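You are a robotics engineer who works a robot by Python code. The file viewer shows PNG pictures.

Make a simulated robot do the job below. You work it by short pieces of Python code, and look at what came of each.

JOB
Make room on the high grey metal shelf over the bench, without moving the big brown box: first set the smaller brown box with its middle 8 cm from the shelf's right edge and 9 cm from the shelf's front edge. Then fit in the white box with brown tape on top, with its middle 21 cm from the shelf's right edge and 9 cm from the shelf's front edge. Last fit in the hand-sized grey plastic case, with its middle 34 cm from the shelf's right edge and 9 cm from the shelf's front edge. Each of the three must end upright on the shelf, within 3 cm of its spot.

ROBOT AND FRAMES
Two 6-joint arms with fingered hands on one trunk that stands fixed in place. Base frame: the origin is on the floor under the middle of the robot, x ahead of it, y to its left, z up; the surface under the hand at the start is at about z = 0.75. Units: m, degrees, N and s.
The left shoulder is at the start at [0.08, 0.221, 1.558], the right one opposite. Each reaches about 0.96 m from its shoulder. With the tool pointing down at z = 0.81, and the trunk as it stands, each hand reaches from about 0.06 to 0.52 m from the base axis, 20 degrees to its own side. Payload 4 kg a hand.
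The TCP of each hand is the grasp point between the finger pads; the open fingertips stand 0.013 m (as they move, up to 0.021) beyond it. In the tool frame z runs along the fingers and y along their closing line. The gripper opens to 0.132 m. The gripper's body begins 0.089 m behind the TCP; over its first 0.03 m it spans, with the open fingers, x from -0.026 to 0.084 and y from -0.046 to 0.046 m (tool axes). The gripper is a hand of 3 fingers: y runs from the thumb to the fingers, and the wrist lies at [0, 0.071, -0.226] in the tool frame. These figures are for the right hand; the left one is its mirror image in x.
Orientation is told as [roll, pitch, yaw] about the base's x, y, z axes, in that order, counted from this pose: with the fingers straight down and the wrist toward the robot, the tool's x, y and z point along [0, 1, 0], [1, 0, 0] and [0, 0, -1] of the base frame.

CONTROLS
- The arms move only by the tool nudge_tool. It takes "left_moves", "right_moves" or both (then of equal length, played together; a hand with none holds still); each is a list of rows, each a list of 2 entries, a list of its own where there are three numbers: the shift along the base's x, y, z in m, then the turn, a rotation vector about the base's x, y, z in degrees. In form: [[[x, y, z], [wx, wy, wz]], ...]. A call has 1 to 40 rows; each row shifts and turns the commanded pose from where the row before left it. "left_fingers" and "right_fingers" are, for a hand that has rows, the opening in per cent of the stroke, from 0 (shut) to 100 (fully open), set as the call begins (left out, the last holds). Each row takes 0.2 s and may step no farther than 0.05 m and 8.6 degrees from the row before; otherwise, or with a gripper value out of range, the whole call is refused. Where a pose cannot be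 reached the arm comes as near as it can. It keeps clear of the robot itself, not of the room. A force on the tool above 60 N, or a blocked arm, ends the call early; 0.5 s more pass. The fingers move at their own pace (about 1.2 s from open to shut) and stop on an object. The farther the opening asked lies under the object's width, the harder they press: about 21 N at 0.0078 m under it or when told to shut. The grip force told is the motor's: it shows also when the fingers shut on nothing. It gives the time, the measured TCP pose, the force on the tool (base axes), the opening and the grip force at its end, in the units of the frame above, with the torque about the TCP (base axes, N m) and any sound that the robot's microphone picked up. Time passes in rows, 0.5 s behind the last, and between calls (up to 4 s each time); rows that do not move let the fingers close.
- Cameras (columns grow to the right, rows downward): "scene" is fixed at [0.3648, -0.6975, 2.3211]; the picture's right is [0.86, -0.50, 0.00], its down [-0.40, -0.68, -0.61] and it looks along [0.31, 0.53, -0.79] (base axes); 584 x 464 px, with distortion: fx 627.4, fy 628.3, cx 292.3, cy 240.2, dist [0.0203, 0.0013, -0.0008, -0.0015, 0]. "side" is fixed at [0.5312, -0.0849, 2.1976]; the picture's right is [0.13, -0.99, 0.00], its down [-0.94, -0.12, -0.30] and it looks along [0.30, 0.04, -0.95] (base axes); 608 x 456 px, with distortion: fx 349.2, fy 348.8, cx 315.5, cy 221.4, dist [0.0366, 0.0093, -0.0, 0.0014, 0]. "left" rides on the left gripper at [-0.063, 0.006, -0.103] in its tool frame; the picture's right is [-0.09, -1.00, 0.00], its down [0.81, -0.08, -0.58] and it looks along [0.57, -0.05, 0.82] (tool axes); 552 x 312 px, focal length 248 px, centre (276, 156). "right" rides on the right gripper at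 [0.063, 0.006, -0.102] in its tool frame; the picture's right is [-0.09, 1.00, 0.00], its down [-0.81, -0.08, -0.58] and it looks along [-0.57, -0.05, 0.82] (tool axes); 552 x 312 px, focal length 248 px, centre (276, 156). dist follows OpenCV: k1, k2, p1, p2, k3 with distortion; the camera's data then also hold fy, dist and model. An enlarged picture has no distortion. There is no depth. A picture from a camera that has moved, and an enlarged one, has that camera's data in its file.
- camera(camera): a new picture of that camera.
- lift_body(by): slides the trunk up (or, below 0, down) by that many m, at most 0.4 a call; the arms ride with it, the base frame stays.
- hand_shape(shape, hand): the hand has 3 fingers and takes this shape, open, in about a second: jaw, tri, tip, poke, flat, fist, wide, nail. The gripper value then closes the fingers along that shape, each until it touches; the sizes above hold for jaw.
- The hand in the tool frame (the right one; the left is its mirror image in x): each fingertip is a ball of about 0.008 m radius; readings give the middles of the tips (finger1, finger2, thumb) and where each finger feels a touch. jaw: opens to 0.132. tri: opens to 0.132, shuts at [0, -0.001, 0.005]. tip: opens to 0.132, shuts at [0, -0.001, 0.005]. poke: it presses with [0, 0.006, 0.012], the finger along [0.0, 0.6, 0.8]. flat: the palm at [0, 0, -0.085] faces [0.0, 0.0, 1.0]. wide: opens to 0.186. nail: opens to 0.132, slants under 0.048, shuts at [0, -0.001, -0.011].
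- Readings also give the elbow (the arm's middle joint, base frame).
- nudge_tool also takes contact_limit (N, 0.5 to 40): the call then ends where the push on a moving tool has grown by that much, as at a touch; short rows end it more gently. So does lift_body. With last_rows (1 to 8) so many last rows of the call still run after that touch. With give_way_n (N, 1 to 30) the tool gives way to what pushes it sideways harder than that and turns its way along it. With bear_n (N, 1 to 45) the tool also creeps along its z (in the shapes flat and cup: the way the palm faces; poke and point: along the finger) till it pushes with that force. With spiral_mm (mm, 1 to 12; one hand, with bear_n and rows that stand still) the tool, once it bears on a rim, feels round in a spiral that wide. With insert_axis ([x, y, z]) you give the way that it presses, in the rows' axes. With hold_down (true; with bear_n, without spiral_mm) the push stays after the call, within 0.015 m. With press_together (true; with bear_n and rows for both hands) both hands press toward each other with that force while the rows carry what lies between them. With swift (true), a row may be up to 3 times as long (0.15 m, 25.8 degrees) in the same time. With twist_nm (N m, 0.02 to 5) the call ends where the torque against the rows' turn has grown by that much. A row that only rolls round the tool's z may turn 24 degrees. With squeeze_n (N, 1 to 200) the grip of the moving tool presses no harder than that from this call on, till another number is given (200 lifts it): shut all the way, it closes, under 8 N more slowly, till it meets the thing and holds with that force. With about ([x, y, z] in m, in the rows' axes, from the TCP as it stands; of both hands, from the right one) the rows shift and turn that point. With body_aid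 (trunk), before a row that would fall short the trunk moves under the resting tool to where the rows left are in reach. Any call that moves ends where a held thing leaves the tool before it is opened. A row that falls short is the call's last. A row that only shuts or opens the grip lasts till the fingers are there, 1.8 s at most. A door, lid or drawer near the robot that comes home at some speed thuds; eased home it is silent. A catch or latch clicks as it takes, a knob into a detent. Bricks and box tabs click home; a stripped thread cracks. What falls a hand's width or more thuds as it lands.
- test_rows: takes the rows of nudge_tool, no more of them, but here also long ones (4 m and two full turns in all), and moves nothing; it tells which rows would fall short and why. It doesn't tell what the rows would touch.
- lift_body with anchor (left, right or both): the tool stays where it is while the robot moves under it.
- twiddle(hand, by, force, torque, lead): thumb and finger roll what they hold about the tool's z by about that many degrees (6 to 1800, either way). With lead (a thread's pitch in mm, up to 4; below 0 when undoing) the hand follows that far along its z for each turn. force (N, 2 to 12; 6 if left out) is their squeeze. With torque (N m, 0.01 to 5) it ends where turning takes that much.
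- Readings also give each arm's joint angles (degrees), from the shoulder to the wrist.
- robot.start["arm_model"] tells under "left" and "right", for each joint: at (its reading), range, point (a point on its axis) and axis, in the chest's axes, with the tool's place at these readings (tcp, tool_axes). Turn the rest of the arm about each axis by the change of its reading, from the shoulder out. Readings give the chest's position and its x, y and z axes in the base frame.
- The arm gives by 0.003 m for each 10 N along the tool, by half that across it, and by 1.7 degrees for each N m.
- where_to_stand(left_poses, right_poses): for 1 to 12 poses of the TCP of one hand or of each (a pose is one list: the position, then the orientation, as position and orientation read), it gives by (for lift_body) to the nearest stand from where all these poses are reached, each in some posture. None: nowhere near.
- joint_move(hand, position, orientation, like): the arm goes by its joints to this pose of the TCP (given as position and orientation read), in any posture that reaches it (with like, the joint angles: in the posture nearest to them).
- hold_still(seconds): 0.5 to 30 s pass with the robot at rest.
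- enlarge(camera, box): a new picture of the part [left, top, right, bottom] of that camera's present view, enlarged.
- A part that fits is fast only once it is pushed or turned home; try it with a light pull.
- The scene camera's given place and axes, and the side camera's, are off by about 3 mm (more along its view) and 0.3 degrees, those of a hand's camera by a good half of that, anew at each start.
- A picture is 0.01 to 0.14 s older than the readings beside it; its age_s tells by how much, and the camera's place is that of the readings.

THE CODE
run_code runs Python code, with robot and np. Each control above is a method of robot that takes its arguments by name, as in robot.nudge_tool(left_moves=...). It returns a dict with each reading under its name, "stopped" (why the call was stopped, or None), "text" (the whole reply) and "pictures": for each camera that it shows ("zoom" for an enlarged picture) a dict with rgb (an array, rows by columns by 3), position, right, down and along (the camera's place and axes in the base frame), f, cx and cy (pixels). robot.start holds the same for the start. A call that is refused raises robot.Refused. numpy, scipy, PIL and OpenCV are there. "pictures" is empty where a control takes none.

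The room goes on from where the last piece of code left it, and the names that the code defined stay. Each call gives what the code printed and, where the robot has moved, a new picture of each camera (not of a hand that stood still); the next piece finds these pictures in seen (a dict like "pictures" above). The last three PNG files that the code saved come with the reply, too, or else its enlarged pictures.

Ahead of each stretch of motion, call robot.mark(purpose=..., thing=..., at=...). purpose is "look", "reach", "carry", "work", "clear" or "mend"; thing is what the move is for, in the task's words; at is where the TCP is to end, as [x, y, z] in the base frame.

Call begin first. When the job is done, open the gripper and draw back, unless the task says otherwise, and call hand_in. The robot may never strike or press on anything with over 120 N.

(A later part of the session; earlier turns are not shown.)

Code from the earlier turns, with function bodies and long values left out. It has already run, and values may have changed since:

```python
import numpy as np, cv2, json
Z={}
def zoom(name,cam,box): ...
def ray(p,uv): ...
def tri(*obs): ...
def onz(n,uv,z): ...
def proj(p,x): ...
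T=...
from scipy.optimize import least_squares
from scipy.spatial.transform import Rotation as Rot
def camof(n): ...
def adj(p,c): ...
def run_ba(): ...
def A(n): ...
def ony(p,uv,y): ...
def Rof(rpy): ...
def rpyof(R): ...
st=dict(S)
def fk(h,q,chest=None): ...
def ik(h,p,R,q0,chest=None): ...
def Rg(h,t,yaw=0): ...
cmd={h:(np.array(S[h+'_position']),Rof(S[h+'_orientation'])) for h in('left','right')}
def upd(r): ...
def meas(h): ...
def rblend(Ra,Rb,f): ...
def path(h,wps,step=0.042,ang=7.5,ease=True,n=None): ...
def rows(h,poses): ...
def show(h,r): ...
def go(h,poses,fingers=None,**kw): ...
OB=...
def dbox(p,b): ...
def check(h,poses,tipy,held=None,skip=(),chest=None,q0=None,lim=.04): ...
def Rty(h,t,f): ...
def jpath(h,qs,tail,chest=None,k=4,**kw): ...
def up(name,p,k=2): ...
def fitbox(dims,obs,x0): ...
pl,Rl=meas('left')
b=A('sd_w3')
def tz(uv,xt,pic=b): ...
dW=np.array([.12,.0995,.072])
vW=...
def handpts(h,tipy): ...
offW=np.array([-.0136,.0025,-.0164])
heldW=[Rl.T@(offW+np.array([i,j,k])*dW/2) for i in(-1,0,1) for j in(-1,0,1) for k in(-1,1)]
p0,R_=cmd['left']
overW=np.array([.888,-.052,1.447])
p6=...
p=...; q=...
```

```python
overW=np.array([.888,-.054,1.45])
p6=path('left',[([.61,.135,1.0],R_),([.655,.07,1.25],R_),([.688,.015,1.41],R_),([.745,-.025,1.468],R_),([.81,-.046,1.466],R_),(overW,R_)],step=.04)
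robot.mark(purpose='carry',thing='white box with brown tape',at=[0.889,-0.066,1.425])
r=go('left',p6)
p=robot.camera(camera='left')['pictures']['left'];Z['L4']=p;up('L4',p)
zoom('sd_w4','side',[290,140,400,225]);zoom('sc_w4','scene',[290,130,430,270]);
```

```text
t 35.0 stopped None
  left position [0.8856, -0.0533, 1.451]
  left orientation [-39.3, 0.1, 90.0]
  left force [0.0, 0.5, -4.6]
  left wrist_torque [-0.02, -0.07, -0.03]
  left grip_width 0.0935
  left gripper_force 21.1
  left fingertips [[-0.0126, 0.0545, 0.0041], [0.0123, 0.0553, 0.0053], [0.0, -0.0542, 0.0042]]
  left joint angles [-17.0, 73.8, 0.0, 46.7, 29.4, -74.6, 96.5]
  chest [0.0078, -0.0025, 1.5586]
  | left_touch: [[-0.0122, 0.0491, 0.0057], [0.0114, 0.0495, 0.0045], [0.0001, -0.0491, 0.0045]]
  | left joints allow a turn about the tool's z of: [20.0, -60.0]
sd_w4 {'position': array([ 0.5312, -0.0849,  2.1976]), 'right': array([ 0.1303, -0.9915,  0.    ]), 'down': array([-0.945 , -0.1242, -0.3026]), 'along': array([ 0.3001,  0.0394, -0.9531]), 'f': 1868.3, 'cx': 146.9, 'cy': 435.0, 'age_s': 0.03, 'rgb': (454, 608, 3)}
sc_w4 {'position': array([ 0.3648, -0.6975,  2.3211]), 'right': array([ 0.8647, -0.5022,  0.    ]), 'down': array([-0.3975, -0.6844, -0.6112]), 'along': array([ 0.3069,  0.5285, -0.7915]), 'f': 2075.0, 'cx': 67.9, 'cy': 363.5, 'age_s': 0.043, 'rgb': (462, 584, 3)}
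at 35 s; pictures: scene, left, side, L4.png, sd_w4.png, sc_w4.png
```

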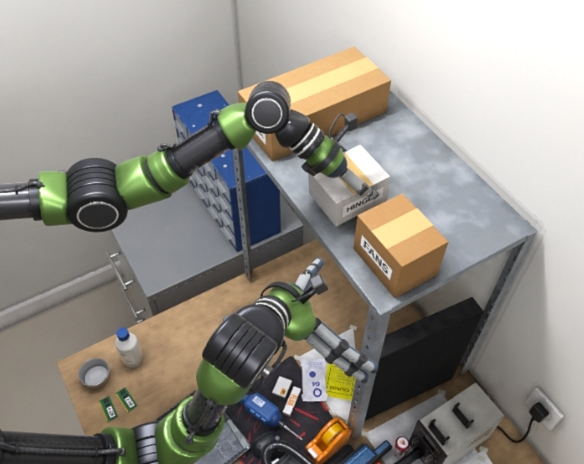

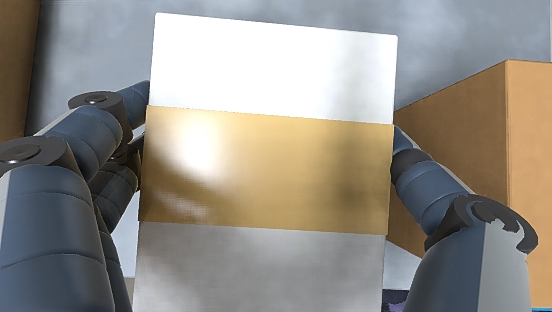

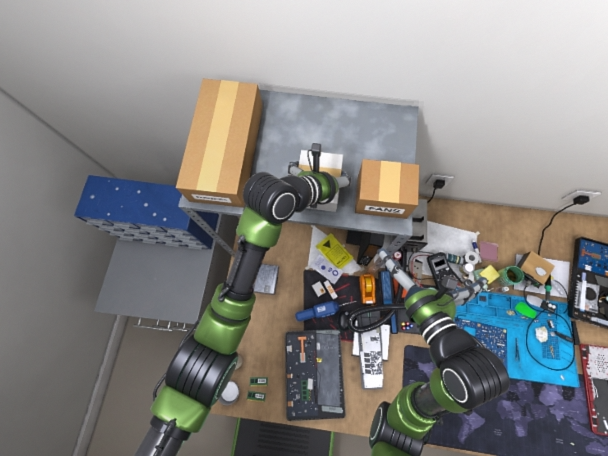

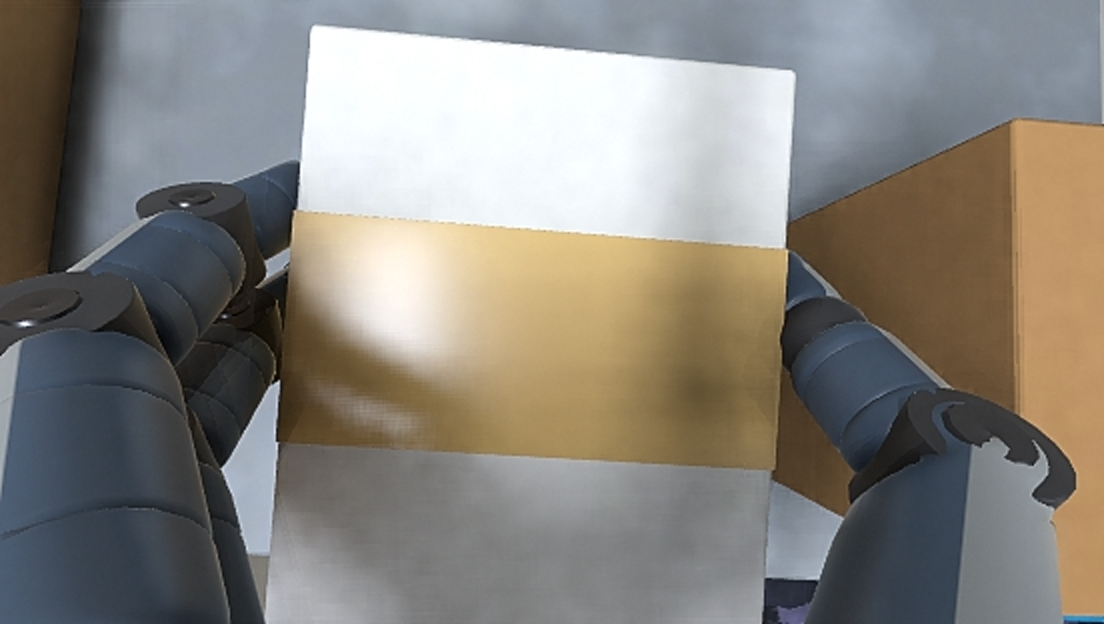

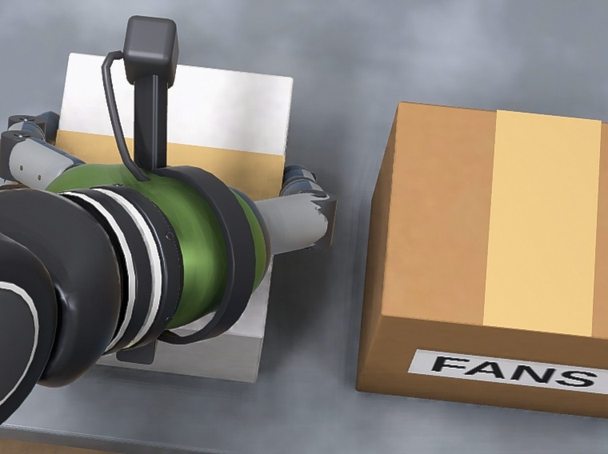

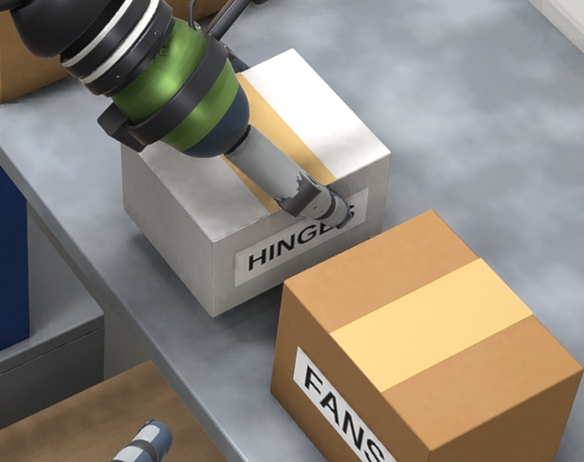

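```python
pl,Rl=meas('left');b=A('sd_w4');a=A('sc_w4');p=Z['L4']
k1=onz(b,(335,220),pl[2]+.037);print('thumb knuckle outer',k1,k1-pl)
print('thumb j2 outer',onz(b,(317,180),pl[2]+.01)-pl,'finger j1 outer',onz(b,(0,150),pl[2]+.046)-pl)
print('fans left top',onz(b,(398,102),1.471),onz(b,(381,315),1.471),'hand cam',onz(p,(506,59),1.471))
obs=[(p,(1,1,1),(156,12.5)),(p,(1,-1,1),(398,35.5)),(b,(1,1,1),(70,53)),(b,(1,-1,1),(293,77)),(b,(-1,-1,1),(264,338)),(b,(-1,-1,-1),(256,382)),
(a,(1,1,1),(292,48)),(a,(1,-1,1),(391,153)),(a,(-1,-1,1),(213,240)),(a,(-1,-1,-1),(212,318)),(a,(-1,1,-1),(123,211))]
for hh in(.066,.070,.074):
    vW=fitbox(np.array([.1195,.0995,hh]),obs,[.872,-.052,1.435]);print(hh,vW[:3]-pl,'bottom',vW[2]-hh/2)
print('big box face',onz(p,(30,70),1.372),onz(p,(38,10),1.372))
```

```text
thumb knuckle outer [ 0.8554 -0.1235  1.488 ] [-0.0302 -0.0702  0.037 ]
thumb j2 outer [-0.0001 -0.0621  0.01  ] finger j1 outer [-0.0212  0.0702  0.046 ]
fans left top [ 0.922  -0.1459  1.471 ] [ 0.823  -0.1477  1.471 ] hand cam [ 0.9269 -0.1499  1.471 ]
centre [ 0.8714 -0.0509  1.4338] rot [-1.  -4.2  0.1] rms 3.65
0.066 [-0.0142  0.0024 -0.0172] bottom 1.400811599646434
centre [ 0.8714 -0.0508  1.4326] rot [-0.6 -3.9  0.2] rms 3.23
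0.07 [-0.0142  0.0025 -0.0184] bottom 1.3975971531967262
centre [ 0.8715 -0.0505  1.4313] rot [-0.1 -3.8  0.2] rms 3.2
0.074 [-0.0141  0.0028 -0.0197] bottom 1.3943123617655013
big box face [0.936  0.1395 1.372 ] [0.9851 0.1402 1.372 ]
at 35 s; pictures: none, as the robot has not moved
```

```python
for hh in(.068,.072,.075):
    vW=fitbox(np.array([.1195,.099,hh]),obs[2:],[.872,-.052,1.435]);print(hh,vW[:3]-pl,'bottom',vW[2]-hh/2)
vW=fitbox(np.array([.1195,.099,.072]),obs[2:],[.872,-.052,1.435]);Rm=Rot.from_rotvec(vW[3:]).as_matrix()
def camcorr(p,c):
    B=np.array([p['right'],p['down'],p['along']]).T
    return adj(p,np.r_[B@c[:3],B@c[3:]])
dd=np.array([.1195,.099,.072])
pts=[(Z['L4'],vW[:3]+Rm@(dd*[1,1,1]/2),(156,12.5)),(Z['L4'],vW[:3]+Rm@(dd*[1,-1,1]/2),(398,35.5)),(Z['L4'],np.array([.9225,-.146,1.471]),(506,59))]
for k,uv in {'white top far-left':(203.5,24.5),'white top far-right':(346.5,38),'white top near-right':(338,208.5),'white top near-left':(188.5,199.5)}.items():
    pts.append((Z['L1'],tri(*[(A(n),u) for n,u in T[k] if not n.startswith('l')])[0],uv))
s_=least_squares(lambda c:np.r_[np.concatenate([(proj(camcorr(p,c),X)-uv)/2.5 for p,X,uv in pts]),c[:3]/[.002,.002,.004],c[3:]/.003],np.zeros(6),x_scale=.001)
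cL=s_.x;print(cL[:3],np.degrees(cL[3:]),(s_.fun*2.5).round(1))
print('big box face',onz(camcorr(Z['L4'],cL),(32,70),1.372))
for uv in((131,5),(134,110),(136.5,220)):print(onz(Z['R1'],uv,1.372))
```

```text
centre [ 0.8709 -0.0514  1.4313] rot [-1.3 -3.   0. ] rms 1.04
0.068 [-0.0147  0.0019 -0.0197] bottom 1.3973048519420757
centre [ 0.8709 -0.0511  1.4304] rot [-0.8 -3.   0.1] rms 1.5
0.072 [-0.0147  0.0022 -0.0206] bottom 1.3944029435957466
centre [ 0.871  -0.051   1.4297] rot [-0.3 -3.1  0.1] rms 2.25
0.075 [-0.0146  0.0023 -0.0213] bottom 1.3922188292490632
centre [ 0.8709 -0.0511  1.4304] rot [-0.8 -3.   0.1] rms 1.5
[0.0019 0.0011 0.0052] [0.0139 0.0546 0.0259] [-1.9  0.6 -1.   1.  -2.4  1.8  2.2 -2.6  2.5 -2.   5.6  1.1  0.3 -1.
  2.4  1.4  3.3  0.2  0.8  0.4]
big box face [0.9339 0.1307 1.372 ]
[1.0441 0.1335 1.372 ]
[0.9225 0.1312 1.372 ]
[0.8041 0.1298 1.372 ]
at 35 s; pictures: none, as the robot has not moved
```

```python
p0,R_=cmd['left'];err=pl-p0;print(err)
RW2=Rot.from_euler('y',2.0,degrees=True).as_matrix()@R_
tW=np.array([.8895-err[0]*.6,-.0728,1.434])
p7=path('left',[(tW,RW2)],n=3)
tt=robot.test_rows(left_moves=rows('left',p7+[(tW-[0,0,.012],RW2),(tW+[-.03,0,.04],RW2)]))['text'];print(tt)
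if 'every row' in tt:
    robot.mark(purpose='carry',thing='white box with brown tape',at=[0.890,-0.073,1.425])
    r=go('left',p7)
    dy=-.0728-r['left_position'][1];print(dy)
    p0=cmd['left'][0]
    r=go('left',[(p0+[0,dy,-d],RW2) for d in(.003,.006,.008,.010,.012,.014,.016)],contact_limit=4.5)
    p=robot.camera(camera='left')['pictures']['left'];Z['L5']=p
    zoom('sd_w5','side',[290,140,400,225]);zoom('sc_w5','scene',[290,130,430,270]);
```

```text
[-0.0024  0.0007  0.001 ]
every row is in reach
left fingertips at the last pose, as now bent (base frame): [[0.871, -0.016, 1.479], [0.852, -0.016, 1.465], [0.861, -0.125, 1.473]]
t 36.1 stopped None
  left position [0.8882, -0.0727, 1.4363]
  left orientation [-36.9, -0.2, 90.0]
  left force [0.5, -0.6, -5.4]
  left wrist_torque [-0.03, -0.06, -0.01]
  left grip_width 0.0935
  left gripper_force 20.6
  left fingertips [[-0.0126, 0.0545, 0.0041], [0.0123, 0.0553, 0.0053], [0.0, -0.0542, 0.0042]]
  left joint angles [-18.4, 77.3, 0.0, 37.2, 29.4, -70.6, 95.9]
  chest [0.007, -0.0024, 1.5583]
  | left_touch: [[-0.012, 0.0499, 0.0063], [0.011, 0.0501, 0.0054], [-0.0005, -0.0496, 0.0041]]
  | left joints allow a turn about the tool's z of: [10.0, -60.0]
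-0.00010000000000000286
t 38.1 stopped stopped in row 7 (left hand): the force on the tool changed by as much as was asked; the commanded pose now lies on the row's line, as far along as the tool got
  left position [0.8884, -0.0725, 1.4259]
  left orientation [-37.0, -0.3, 90.0]
  left force [-0.4, 0.6, -2.0]
  left wrist_torque [0.03, -0.01, 0.0]
  left grip_width 0.0934
  left gripper_force 20.7
  left fingertips [[-0.0126, 0.0545, 0.0041], [0.0123, 0.0553, 0.0053], [0.0, -0.0542, 0.0042]]
  left joint angles [-18.3, 76.4, 0.0, 37.4, 29.5, -70.1, 95.5]
  chest [0.0067, -0.0022, 1.5583]
  | left_touch: [[-0.0118, 0.0498, 0.0045], [0.0122, 0.0503, 0.0038], [-0.0001, -0.0499, 0.0037]]
  | left joints allow a turn about the tool's z of: [10.0, -60.0]
  | stopped in row 7 (left hand): the force on the tool changed by as much as was asked; the commanded pose now lies on the row's line, as far along as the tool got
sd_w5 {'position': array([ 0.5312, -0.0849,  2.1976]), 'right': array([ 0.1303, -0.9915,  0.    ]), 'down': array([-0.945 , -0.1242, -0.3026]), 'along': array([ 0.3001,  0.0394, -0.9531]), 'f': 1868.3, 'cx': 146.9, 'cy': 435.0, 'age_s': 0.019, 'rgb': (454, 608, 3)}
sc_w5 {'position': array([ 0.3648, -0.6975,  2.3211]), 'right': array([ 0.8647, -0.5022,  0.    ]), 'down': array([-0.3975, -0.6844, -0.6112]), 'along': array([ 0.3069,  0.5285, -0.7915]), 'f': 2075.0, 'cx': 67.9, 'cy': 363.5, 'age_s': 0.031, 'rgb': (462, 584, 3)}
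at 38 s; pictures: scene, left, side, sd_w5.png, sc_w5.png
```

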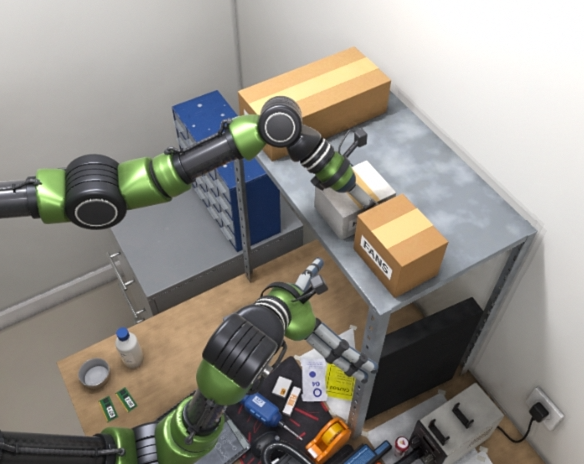

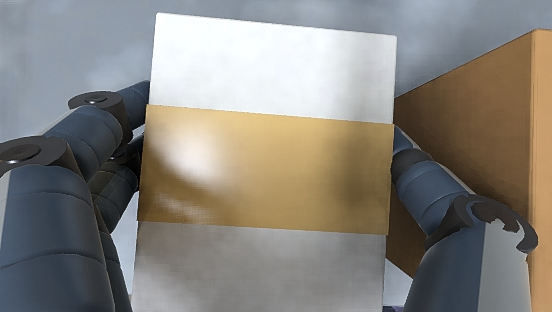

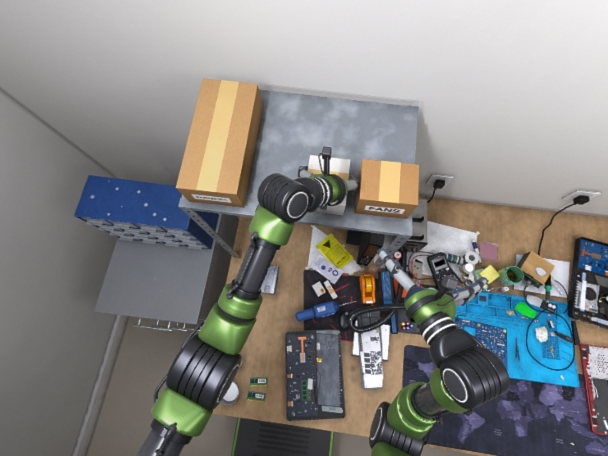

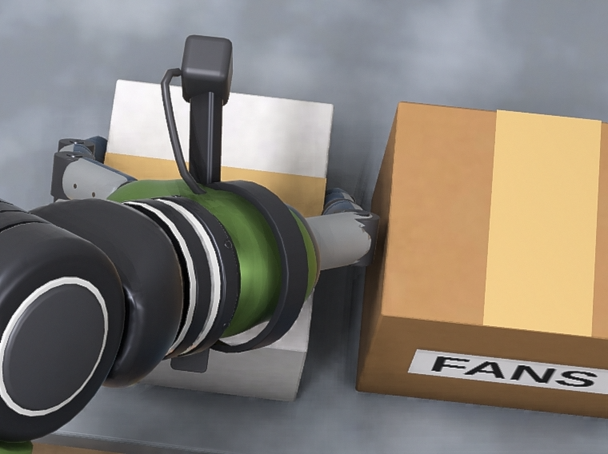

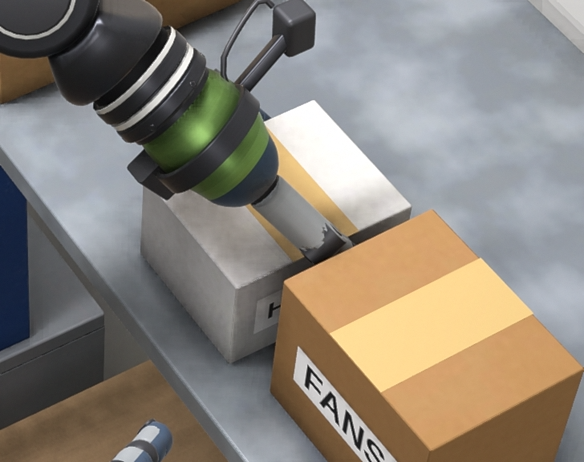

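```python
a=A('sc_w5');b=A('sd_w5')
vW=fitbox(np.array([.1195,.099,.069]),[(b,(1,1,1),(117,80)),(b,(1,-1,1),(334,104)),(b,(-1,-1,-1),(295,401)),(a,(1,1,1),(314,100)),(a,(1,-1,1),(411,207)),(a,(-1,-1,1),(235,289)),(a,(-1,-1,-1),(231,364)),(a,(-1,1,-1),(141,254))],[.872,-.07,1.41])
OB['white']=([.814,-.120,1.37],[.935,-.020,1.443])
p0,R_=cmd['left']
RC=Rg('left',35,0)
gC=np.array([.709,.135,.773]);preC=gC+[-.035,0,.065];DZ=.125
out1=path('left',[(p0-.055*R_[:,2],R_)],n=3)
sv=cmd['left'];cmd['left']=out1[-1]
p8=path('left',[([.785,-.045,1.488],Rg('left',40,0)),([.712,.015,1.42],Rg('left',42,0)),([.685,.09,1.2],Rg('left',38,0)),(preC+[0,0,DZ],RC)],step=.045)
cmd['left']=sv
check('left',out1+p8,.061,lim=.04)
tt=robot.test_rows(left_moves=rows('left',out1+p8))['text'];print(tt)
robot.mark(purpose='clear',thing='white box with brown tape',at=[float(x) for x in out1[-1][0]])
r=go('left',[(p0,R_)],fingers=80)
if r['left_grip_width']>.102 and not r['stopped']:
    r=go('left',out1)
    zoom('sd_w6','side',[290,140,400,225]);zoom('sc_w6','scene',[290,130,430,270]);
```

```text
centre [ 0.8741 -0.0707  1.4054] rot [-1.1 -0.9 -0.4] rms 1.0
ik err 0.0 rows 20 max dq [ 2.  7.  0. 16.  2.  7.  5.] end q [ -2.  13.   0.  74.  46. -61.  65.]
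{('fans', 'finger'): (-0.002, 0), ('white', 'finger'): (0.0005, 0)}
every row is in reach
left fingertips at the last pose, as now bent (base frame): [[0.687, 0.191, 0.965], [0.668, 0.191, 0.951], [0.677, 0.082, 0.959]]
t 39.1 stopped None
  left position [0.8883, -0.071, 1.4272]
  left orientation [-37.0, -0.2, 90.1]
  left force [0.0, 0.2, -0.1]
  left wrist_torque [-0.01, -0.01, 0.02]
  left grip_width 0.1057
  left gripper_force 0.0
  left fingertips [[-0.0117, 0.061, 0.0064], [0.0115, 0.0612, 0.0065], [0.0002, -0.062, 0.0041]]
  left joint angles [-18.3, 76.4, 0.0, 37.2, 29.6, -69.9, 95.4]
  chest [0.0062, -0.0019, 1.5584]
  | left joints allow a turn about the tool's z of: [10.0, -60.0]
t 40.3 stopped None
  left position [0.854, -0.0722, 1.4685]
  left orientation [-37.0, -0.2, 90.1]
  left force [-0.8, 0.2, -0.5]
  left wrist_torque [0.03, 0.01, -0.02]
  left grip_width 0.105
  left gripper_force 0.1
  left fingertips [[-0.0117, 0.061, 0.0064], [0.0115, 0.0612, 0.0065], [-0.0007, -0.0609, 0.0039]]
  left joint angles [-19.2, 72.8, 0.0, 52.8, 27.4, -80.1, 102.1]
  chest [0.0062, -0.0021, 1.5583]
  | left joints allow a turn about the tool's z of: [40.0, -60.0]
sd_w6 {'position': array([ 0.5312, -0.0849,  2.1976]), 'right': array([ 0.1303, -0.9915,  0.    ]), 'down': array([-0.945 , -0.1242, -0.3026]), 'along': array([ 0.3001,  0.0394, -0.9531]), 'f': 1868.3, 'cx': 146.9, 'cy': 435.0, 'age_s': 0.033, 'rgb': (454, 608, 3)}
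sc_w6 {'position': array([ 0.3648, -0.6975,  2.3211]), 'right': array([ 0.8647, -0.5022,  0.    ]), 'down': array([-0.3975, -0.6844, -0.6112]), 'along': array([ 0.3069,  0.5285, -0.7915]), 'f': 2075.0, 'cx': 67.9, 'cy': 363.5, 'age_s': 0.045, 'rgb': (462, 584, 3)}
at 40 s; pictures: scene, left, side, sd_w6.png, sc_w6.png
```

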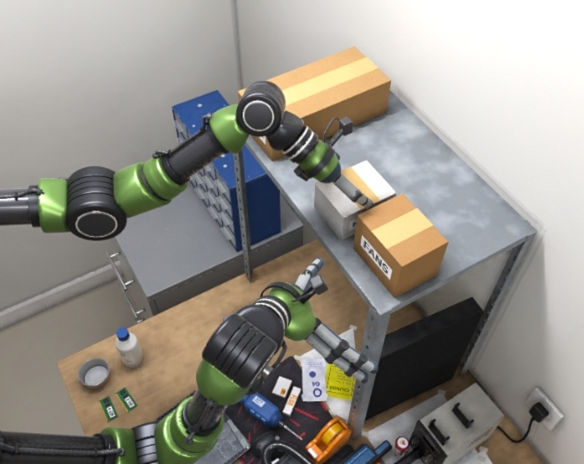

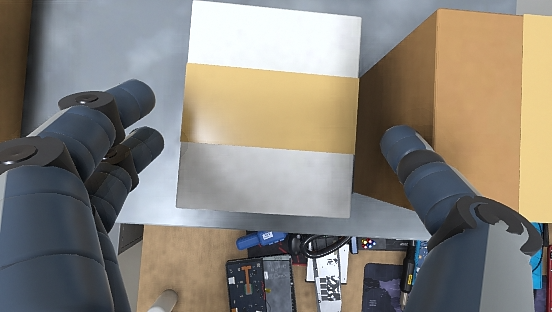

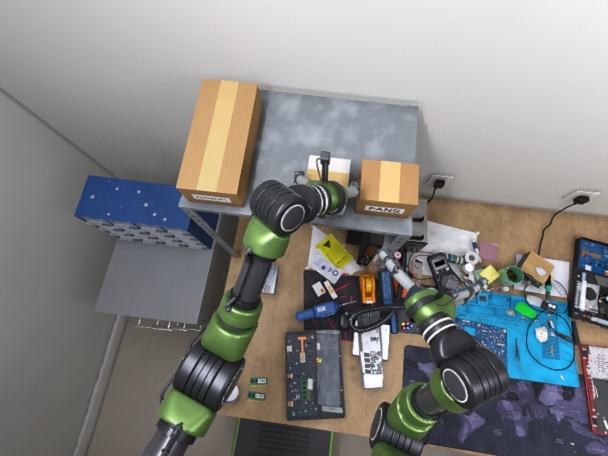

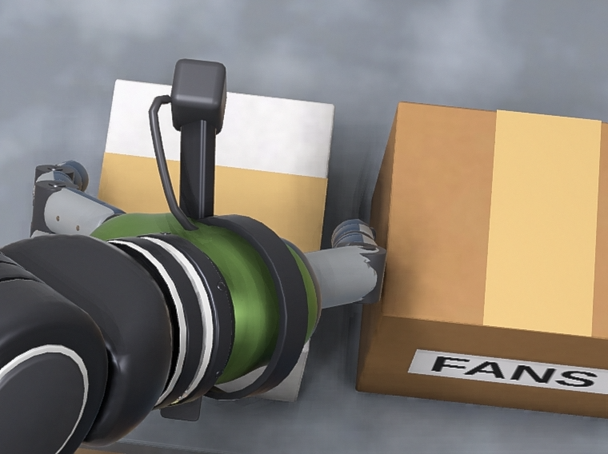

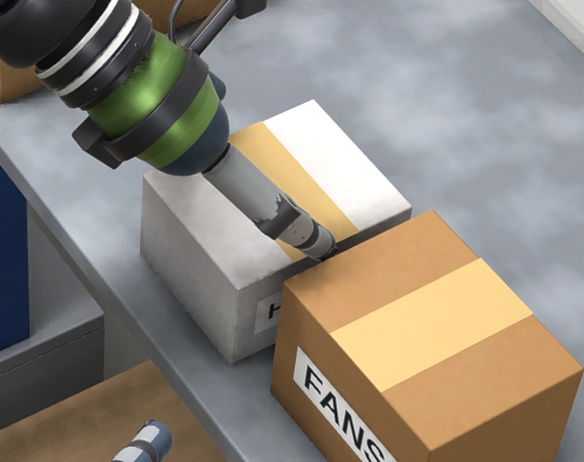

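```python
check('left',p8,.061,lim=.03)
robot.mark(purpose='reach',thing='grey plastic case',at=[float(x) for x in gC])
r=go('left',p8)
if not r['stopped']:
    r=upd(robot.lift_body(by=-DZ));show('left',r);show('right',r)
    for h in cmd: cmd[h]=(cmd[h][0]-[0,0,DZ],cmd[h][1])
    print(cmd['left'][0])
```

```text
ik err 0.0 rows 17 max dq [ 2.  7.  0. 16.  2.  7.  5.] end q [ -2.  14.   0.  74.  46. -61.  65.]
{('fans', 'finger'): (0.0114, 0), ('white', 'finger'): (0.0219, 0)}
t 44.8 stopped None
  left position [0.6737, 0.1389, 0.9616]
  left orientation [-35.1, 0.2, 89.9]
  left force [0.4, 0.2, -0.6]
  left wrist_torque [0.01, 0.0, 0.02]
  left grip_width 0.105
  left gripper_force 0.1
  left fingertips [[-0.0117, 0.061, 0.0064], [0.0115, 0.0612, 0.0065], [-0.0007, -0.0609, 0.0039]]
  left joint angles [-1.4, 12.8, 0.0, 74.6, 46.5, -61.1, 64.5]
  chest [0.0047, -0.001, 1.5577]
  | left joints allow a turn about the tool's z of: [270.0, -60.0]
t 47.0 stopped None
  left position [0.673, 0.1363, 0.8373]
  left orientation [-35.1, 0.2, 89.9]
  left force [-0.1, 1.2, -1.1]
  left wrist_torque [-0.01, -0.02, -0.01]
  left grip_width 0.105
  left gripper_force 0.1
  left fingertips [[-0.0117, 0.061, 0.0064], [0.0115, 0.0612, 0.0065], [-0.0007, -0.0609, 0.0039]]
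  left joint angles [-1.5, 12.9, 0.0, 74.5, 46.6, -60.9, 64.5]
  chest [0.0038, -0.0001, 1.4344]
t 47.0 stopped None
  right position [0.6963, -0.3091, 1.3463]
  right orientation [56.5, -0.4, -101.8]
  right force [-0.4, -0.3, 0.0]
  right wrist_torque [-0.03, -0.03, 0.02]
  right grip_width 0.1852
  right gripper_force 0.1
  right fingertips [[0.0117, 0.101, -0.011], [-0.012, 0.1031, -0.0126], [0.0004, -0.1027, -0.0154]]
  right joint angles [15.8, 39.4, 0.0, 118.7, 44.0, -100.0, 96.1]
  chest [0.0038, -0.0001, 1.4344]
[0.674 0.135 0.838]
at 47 s; pictures: scene, right, left, side
```

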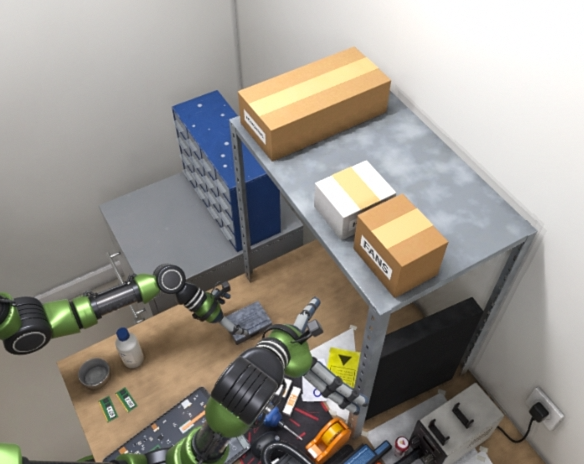

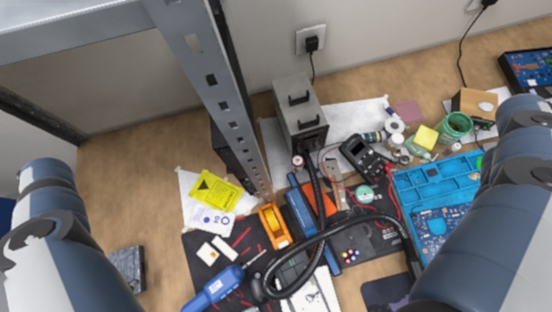

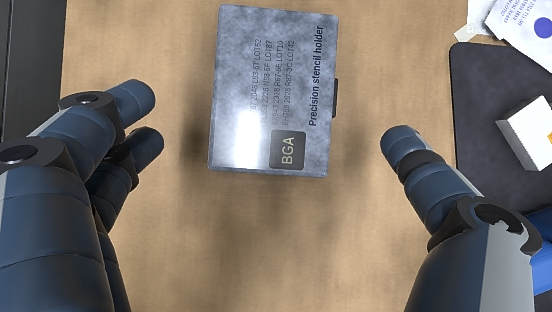

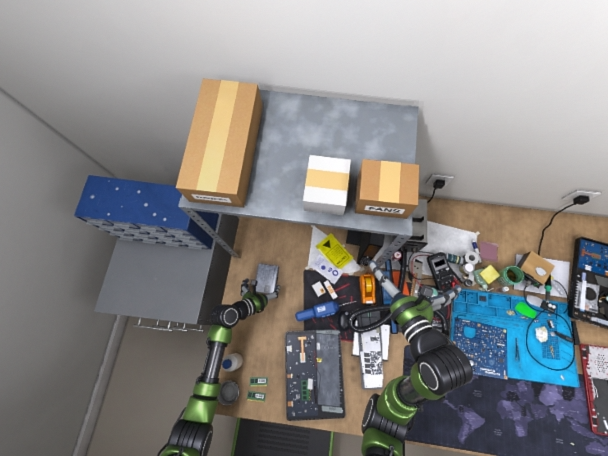

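```python
Z['L6']=seen['left'];p=camcorr(Z['L6'],cL);up('L6',Z['L6'])
obs={'case top far-left':(220,4),'case top far-right':(339,12),'case top near-right':(327,177.5),'case top near-left':(207,169.5)}
cc=[]
for k,uv in obs.items():
    x,e=tri((p,uv),*[(A(n),u) for n,u in T[k]]);print(k,x,e,onz(p,uv,.785));cc.append(onz(p,uv,.785))
print(np.mean(cc,0),'latch',onz(p,(338,99),.775))
pc=camcorr(Z['l_case'],cL)
print('case near top',onz(pc,(270,46),.785),'near bottom',onz(pc,(255,116),.752))
zoom('sd_slot','side',[215,125,365,235]);zoom('sc_slot','scene',[250,100,420,250]);
```

```text
case top far-left [0.767  0.1776 0.7811] [0.0006, 0.0005, 0.0001] [0.7642 0.1763 0.785 ]
case top far-right [0.7683 0.0935 0.7823] [0.001, 0.0013, 0.001] [0.7675 0.0948 0.785 ]
case top near-right [0.6529 0.093  0.7826] [0.0012, 0.0011, 0.0017] [0.6526 0.0948 0.785 ]
case top near-left [0.6529 0.1758 0.7863] [0.0009, 0.001, 0.0004] [0.6524 0.1768 0.785 ]
[0.7092 0.1357 0.785 ] latch [0.7099 0.0881 0.775 ]
case near top [0.6522 0.1351 0.785 ] near bottom [0.656  0.1348 0.752 ]
sd_slot {'position': array([ 0.5312, -0.0849,  2.1976]), 'right': array([ 0.1303, -0.9915,  0.    ]), 'down': array([-0.945 , -0.1242, -0.3026]), 'along': array([ 0.3001,  0.0394, -0.9531]), 'f': 1417.8, 'cx': 407.1, 'cy': 394.7, 'age_s': 0.042, 'rgb': (454, 608, 3)}
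sc_slot {'position': array([ 0.3648, -0.6975,  2.3211]), 'right': array([ 0.8647, -0.5022,  0.    ]), 'down': array([-0.3975, -0.6844, -0.6112]), 'along': array([ 0.3069,  0.5285, -0.7915]), 'f': 1938.1, 'cx': 160.0, 'cy': 431.7, 'age_s': 0.022, 'rgb': (462, 584, 3)}
at 47 s; pictures: L6.png, sd_slot.png, sc_slot.png
```

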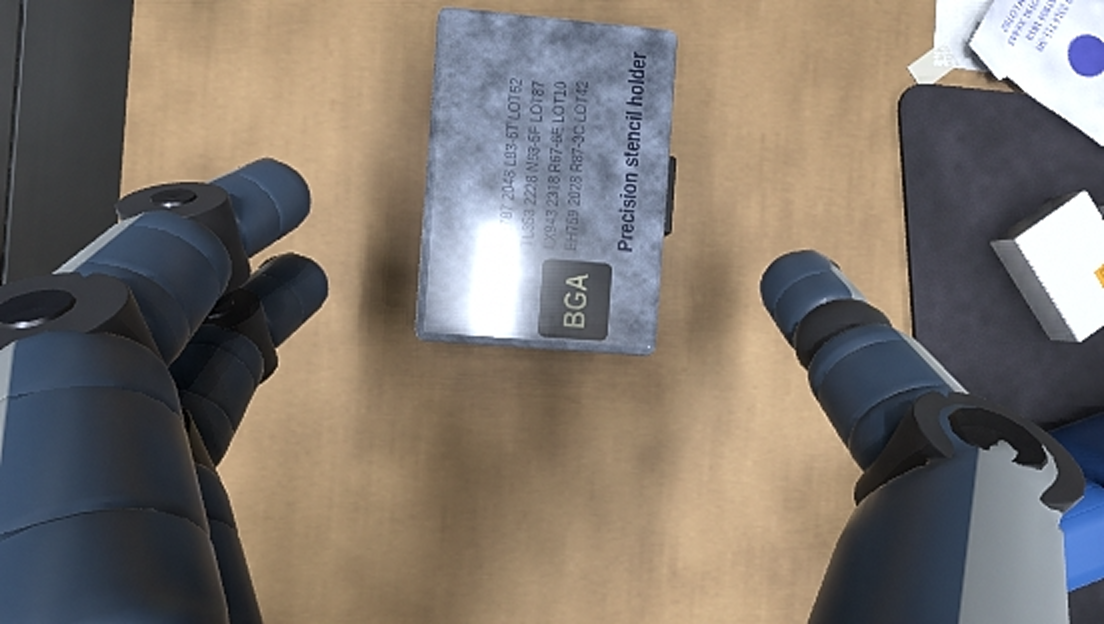

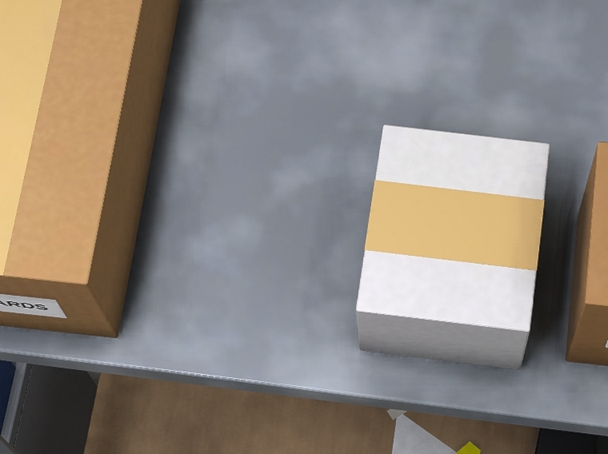

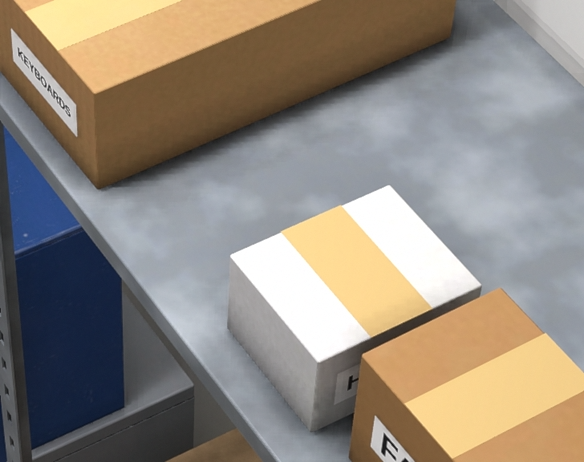

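```python
a=A('sc_slot');b=A('sd_slot')
wc=[tri((a,u),(b,v))[0] for u,v in(((389,185),(384,125)),((481,286),(549,144)),((316,362),(530,331)),((231,255),(357,312)))]
print(np.array(wc),np.mean(wc,0));print('big',tri((a,(96,94)),(b,(87,283)))[0],tri((a,(99,187)),(b,(117,337)))[0])
gC=np.array([.7085,.134,.774])
robot.mark(purpose='reach',thing='grey plastic case',at=[float(x) for x in gC])
r=go('left',path('left',[(gC+[-.002,0,.011],RC)],step=.025))
e_=gC+[-.002,0,.011]-meas('left')[0];e_=np.clip(e_,-.002,.002)*[.5,.5,0]
r=go('left',[(gC+e_+[-.001,0,.005],RC),(gC+e_,RC)],contact_limit=3.0)
if r['stopped']: cmd['left']=(cmd['left'][0]+[0,0,.002],RC)
r=go('left',[cmd['left']]*2,fingers=0,squeeze_n=14)
up('L7',robot.camera(camera='left')['pictures']['left'])
zoom('sc_c','scene',[190,270,290,360]);
```

```text
[[ 0.9324 -0.0215  1.4411]
 [ 0.9328 -0.1199  1.4405]
 [ 0.813  -0.1208  1.4425]
 [ 0.8135 -0.0224  1.4414]] [ 0.8729 -0.0711  1.4414]
big [0.8036 0.1281 1.459 ] [0.8026 0.127  1.3753]
t 48.2 stopped None
  left position [0.7071, 0.1355, 0.7833]
  left orientation [-35.1, 0.3, 89.9]
  left force [0.8, -0.1, 0.0]
  left wrist_torque [0.0, 0.03, -0.01]
  left grip_width 0.105
  left gripper_force 0.0
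  left fingertips [[-0.0117, 0.061, 0.0064], [0.0115, 0.0612, 0.0065], [-0.0007, -0.0609, 0.0039]]
  left joint angles [-1.5, 22.0, 0.0, 51.9, 53.4, -52.2, 52.1]
  chest [0.0043, -0.0001, 1.4344]
  | left joints allow a turn about the tool's z of: [270.0, -60.0]
t 49.1 stopped None
  left position [0.7071, 0.1343, 0.7724]
  left orientation [-35.1, 0.3, 89.9]
  left force [0.7, 0.7, -1.3]
  left wrist_torque [0.05, 0.04, -0.01]
  left grip_width 0.105
  left gripper_force 0.1
  left fingertips [[-0.0117, 0.061, 0.0064], [0.0115, 0.0612, 0.0065], [-0.0007, -0.0609, 0.0039]]
  left joint angles [-1.6, 23.3, 0.0, 47.9, 55.2, -50.6, 49.5]
  chest [0.0043, -0.0001, 1.4344]
  | left joints allow a turn about the tool's z of: [270.0, -60.0]
t 50.9 stopped None
  left position [0.707, 0.1344, 0.772]
  left orientation [-35.1, 0.2, 89.9]
  left force [0.4, -0.4, -0.6]
  left wrist_torque [0.05, -0.01, 0.01]
  left grip_width 0.0791
  left gripper_force 13.5
  left fingertips [[-0.0115, 0.0512, 0.0052], [0.013, 0.0508, 0.0046], [-0.0001, -0.0465, 0.0035]]
  left joint angles [-1.6, 23.4, 0.0, 47.9, 55.1, -50.5, 49.5]
  chest [0.0043, -0.0002, 1.4344]
  | left_touch: [[-0.0117, 0.0457, 0.0053], [0.0112, 0.0453, 0.0043], [-0.0003, -0.0389, 0.0043]]
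  | left joints allow a turn about the tool's z of: [270.0, -60.0]
sc_c {'position': array([ 0.3648, -0.6975,  2.3211]), 'right': array([ 0.8647, -0.5022,  0.    ]), 'down': array([-0.3975, -0.6844, -0.6112]), 'along': array([ 0.3069,  0.5285, -0.7915]), 'f': 3228.4, 'cx': 560.6, 'cy': -153.2, 'age_s': 0.021, 'rgb': (462, 584, 3)}
at 51 s; pictures: scene, left, side, L7.png, sc_c.png
```

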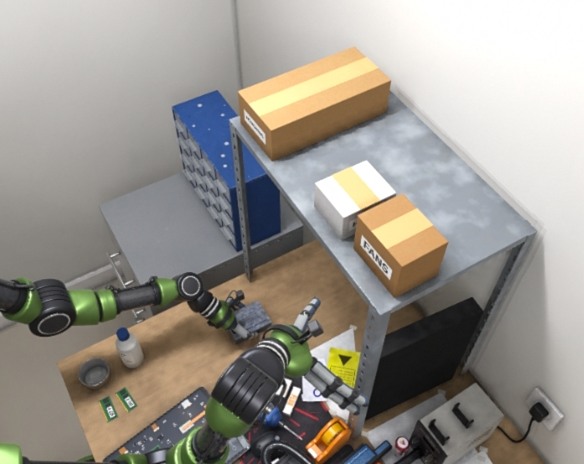

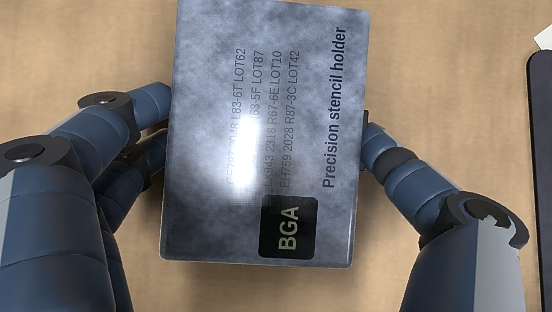

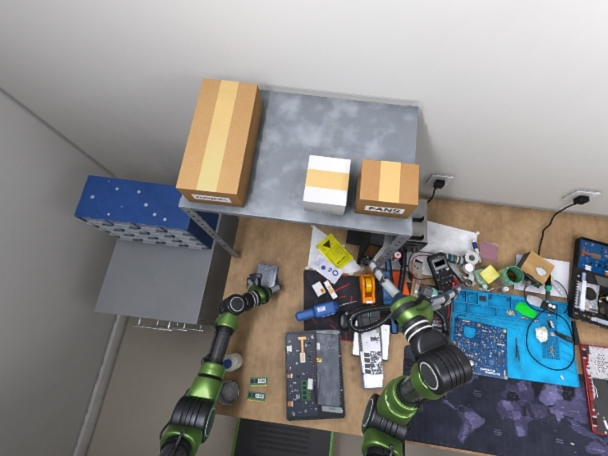

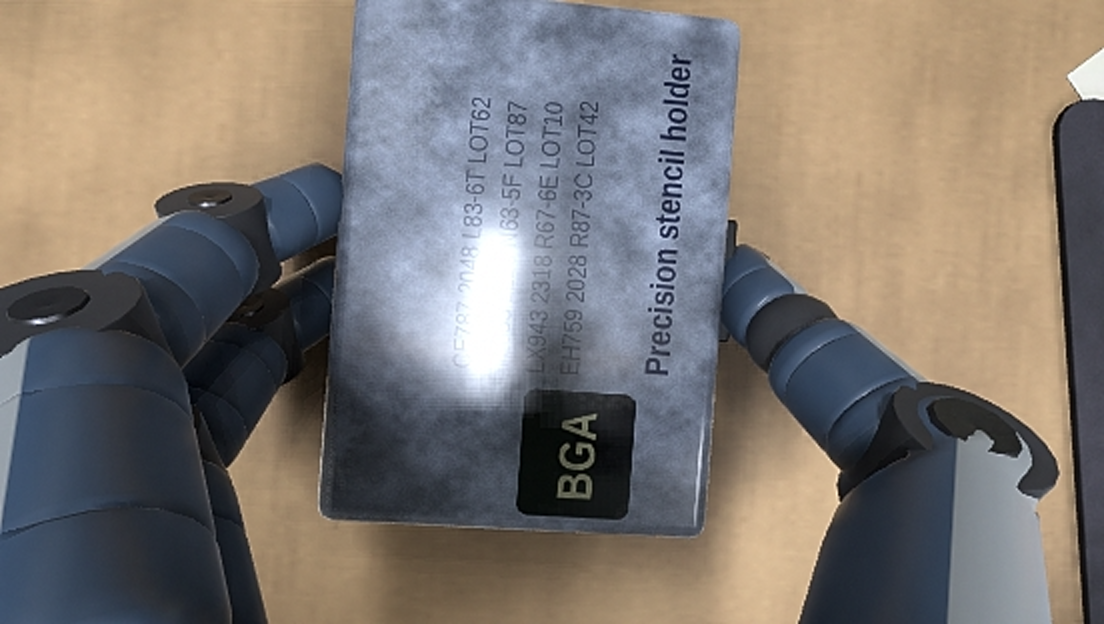

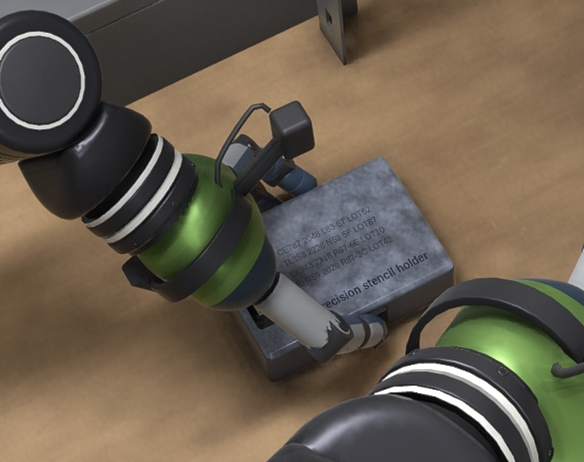

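```python
pl,Rl=meas('left');p0,R_=cmd['left'];print(pl-p0)
dC=np.array([.115,.084,.031]);offC=np.array([.003,.003,-.0045])
heldC=[Rl.T@(offC+np.array([i,j,k])*dC/2) for i in(-1,0,1) for j in(-1,0,1) for k in(-1,1)]
OB['white']=([.813,-.121,1.37],[.933,-.0215,1.442]);OB['big']=([.80,.128,1.37],[1.10,.27,1.461])
overC=np.array([.8735,.052,1.43])
way=[([.70,.13,.85],R_),([.68,.10,1.12],R_),([.675,.07,1.32],R_),([.69,.058,1.40],R_),([.74,.053,1.44],R_),([.80,.052,1.445],R_),(overC,R_)]
p9=path('left',way,step=.042)
check('left',p9,.05,held=heldC,skip=('case','bench'),lim=.05)
q=np.array(st['left_joint angles'])
for p,R in p9:
    q,e=ik('left',p,R,q);print(p.round(3),q.round(0),round(e,3))
print(robot.test_rows(left_moves=rows('left',p9))['text'])
```

```text
[-0.0012  0.0011 -0.002 ]
ik err 0.0 rows 22 max dq [ 1.  6.  0. 13.  4.  6.  8.] end q [ -8.  85.   0.  42.  35. -88.  97.]
{('shelf', 'finger'): (0.0388, 21), ('shelf', 'held'): (0.0344, 16), ('big', 'finger'): (0.0012, 21), ('big', 'held'): (0.0301, 17), ('white', 'finger'): (0.0056, 21), ('white', 'held'): (0.0344, 21)}
[0.706 0.133 0.796] [ -2.  22.   0.  54.  52. -53.  55.] 0.0
[0.701 0.131 0.836] [ -2.  19.   0.  66.  47. -58.  63.] 0.0
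[0.698 0.128 0.876] [ -3.  17.   0.  75.  44. -63.  69.] 0.0
[0.694 0.125 0.916] [ -3.  16.   0.  82.  42. -68.  75.] 0.0
[0.691 0.121 0.956] [ -3.  17.   0.  89.  40. -73.  80.] 0.0
[0.687 0.116 0.996] [ -4.  17.   0.  94.  39. -78.  84.] 0.0
[0.684 0.111 1.036] [ -5.  19.   0.  99.  38. -82.  89.] 0.0
[0.682 0.106 1.076] [ -5.  21.   0. 103.  37. -87.  93.] 0.0
[0.68  0.1   1.116] [ -6.  24.   0. 106.  36. -91.  97.] 0.0
[0.679 0.095 1.156] [ -7.  28.   0. 108.  36. -96. 101.] 0.0
[0.677 0.089 1.196] [  -7.   32.    0.  110.   36. -100.  104.] 0.0
[0.676 0.083 1.236] [  -8.   36.    0.  110.   36. -104.  108.] 0.0
[0.675 0.077 1.276] [  -9.   41.    0.  110.   36. -107.  111.] 0.0
[0.675 0.071 1.316] [ -10.   47.    0.  109.   37. -110.  114.] 0.0
[0.678 0.065 1.356] [ -10.   52.    0.  107.   37. -113.  116.] 0.0
[0.688 0.059 1.394] [ -11.   58.    0.  102.   37. -114.  118.] 0.0
[0.712 0.055 1.426] [ -11.   64.    0.   95.   37. -113.  117.] 0.0
[0.748 0.053 1.441] [ -10.   69.    0.   85.   36. -109.  113.] 0.0
[0.789 0.052 1.445] [ -10.   73.    0.   74.   35. -103.  109.] 0.0
[0.829 0.052 1.442] [ -9.  78.   0.  61.  35. -97. 104.] 0.0
[0.858 0.052 1.435] [ -9.  82.   0.  50.  35. -91.  99.] 0.0
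[0.874 0.052 1.43 ] [ -8.  85.   0.  42.  35. -88.  97.] 0.0
every row is in reach
left fingertips at the last pose, as now bent (base frame): [[0.885, 0.105, 1.432], [0.866, 0.105, 1.418], [0.875, 0.008, 1.426]]
at 51 s; pictures: scene, side
```

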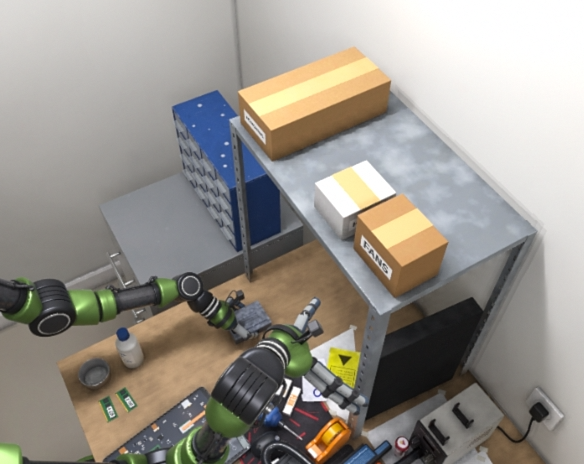

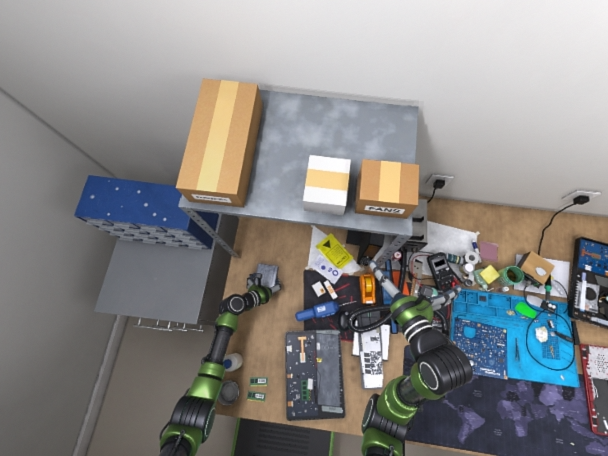

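```python
robot.mark(purpose='carry',thing='grey plastic case',at=[0.873,0.053,1.392])
r=upd(robot.lift_body(by=DZ));show('left',r)
for h in cmd: cmd[h]=(cmd[h][0]+[0,0,DZ],cmd[h][1])
if not r['stopped'] and abs(r['left_grip_width']-.079)<.003 and r['left_force'][2]<-.2:
    overC=np.array([.8735,.052,1.445])
    way=[([.688,.105,1.10],R_),([.678,.072,1.32],R_),([.692,.058,1.41],R_),([.74,.053,1.452],R_),([.80,.052,1.458],R_),(overC,R_)]
    p9=path('left',way,step=.042)
    check('left',p9,.05,held=heldC,skip=('case','bench'),lim=.05)
    tt=robot.test_rows(left_moves=rows('left',p9))['text'];print(tt)
    if 'every row' in tt:
        r=go('left',p9)
        p=robot.camera(camera='left')['pictures']['left'];Z['L8']=p;up('L8',p)
        zoom('sd_c8','side',[225,135,335,225]);zoom('sc_c8','scene',[250,90,400,240]);
```

```text
t 53.1 stopped None
  left position [0.7081, 0.1345, 0.898]
  left orientation [-35.1, 0.3, 89.9]
  left force [-0.3, 1.0, -1.7]
  left wrist_torque [0.05, 0.05, 0.02]
  left grip_width 0.0791
  left gripper_force 14.4
  left fingertips [[-0.0115, 0.0512, 0.0052], [0.013, 0.0508, 0.0046], [-0.0001, -0.0465, 0.0035]]
  left joint angles [-1.6, 23.2, 0.0, 48.4, 54.9, -50.7, 49.8]
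  chest [0.0046, -0.0009, 1.5564]
  | left_touch: [[-0.0123, 0.0454, 0.005], [0.0125, 0.0448, 0.0049], [0.0, -0.0401, 0.0035]]
ik err 0.0 rows 19 max dq [ 1.  6.  0. 12.  5.  6.  8.] end q [ -8.  71.   0.  53.  35. -85.  95.]
{('shelf', 'held'): (0.0341, 12), ('big', 'finger'): (0.0056, 18), ('big', 'held'): (0.03, 14), ('white', 'finger'): (0.0121, 18), ('white', 'held'): (0.0345, 18)}
every row is in reach
left fingertips at the last pose, as now bent (base frame): [[0.885, 0.105, 1.447], [0.866, 0.105, 1.433], [0.875, 0.008, 1.441]]
t 57.5 stopped None
  left position [0.8728, 0.0532, 1.4464]
  left orientation [-35.0, 0.2, 89.9]
  left force [0.8, -0.3, -1.2]
  left wrist_torque [-0.03, 0.03, -0.02]
  left grip_width 0.079
  left gripper_force 13.8
  left fingertips [[-0.0115, 0.0512, 0.0052], [0.013, 0.0508, 0.0046], [-0.0001, -0.0465, 0.0035]]
  left joint angles [-8.2, 69.6, 0.0, 56.6, 35.3, -86.6, 95.9]
  chest [0.0065, -0.0015, 1.5571]
  | left_touch: [[-0.0122, 0.0444, 0.0049], [0.0119, 0.0447, 0.0045], [0.0002, -0.0399, 0.0033]]
  | left joints allow a turn about the tool's z of: [40.0, -70.0]
sd_c8 {'position': array([ 0.5312, -0.0849,  2.1976]), 'right': array([ 0.1303, -0.9915,  0.    ]), 'down': array([-0.945 , -0.1242, -0.3026]), 'along': array([ 0.3001,  0.0394, -0.9531]), 'f': 1764.7, 'cx': 483.2, 'cy': 436.1, 'age_s': 0.034, 'rgb': (454, 608, 3)}
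sc_c8 {'position': array([ 0.3648, -0.6975,  2.3211]), 'right': array([ 0.8647, -0.5022,  0.    ]), 'down': array([-0.3975, -0.6844, -0.6112]), 'along': array([ 0.3069,  0.5285, -0.7915]), 'f': 1938.1, 'cx': 190.9, 'cy': 462.4, 'age_s': 0.013, 'rgb': (462, 584, 3)}
at 58 s; pictures: scene, right, left, side, L8.png, sd_c8.png, sc_c8.png
```

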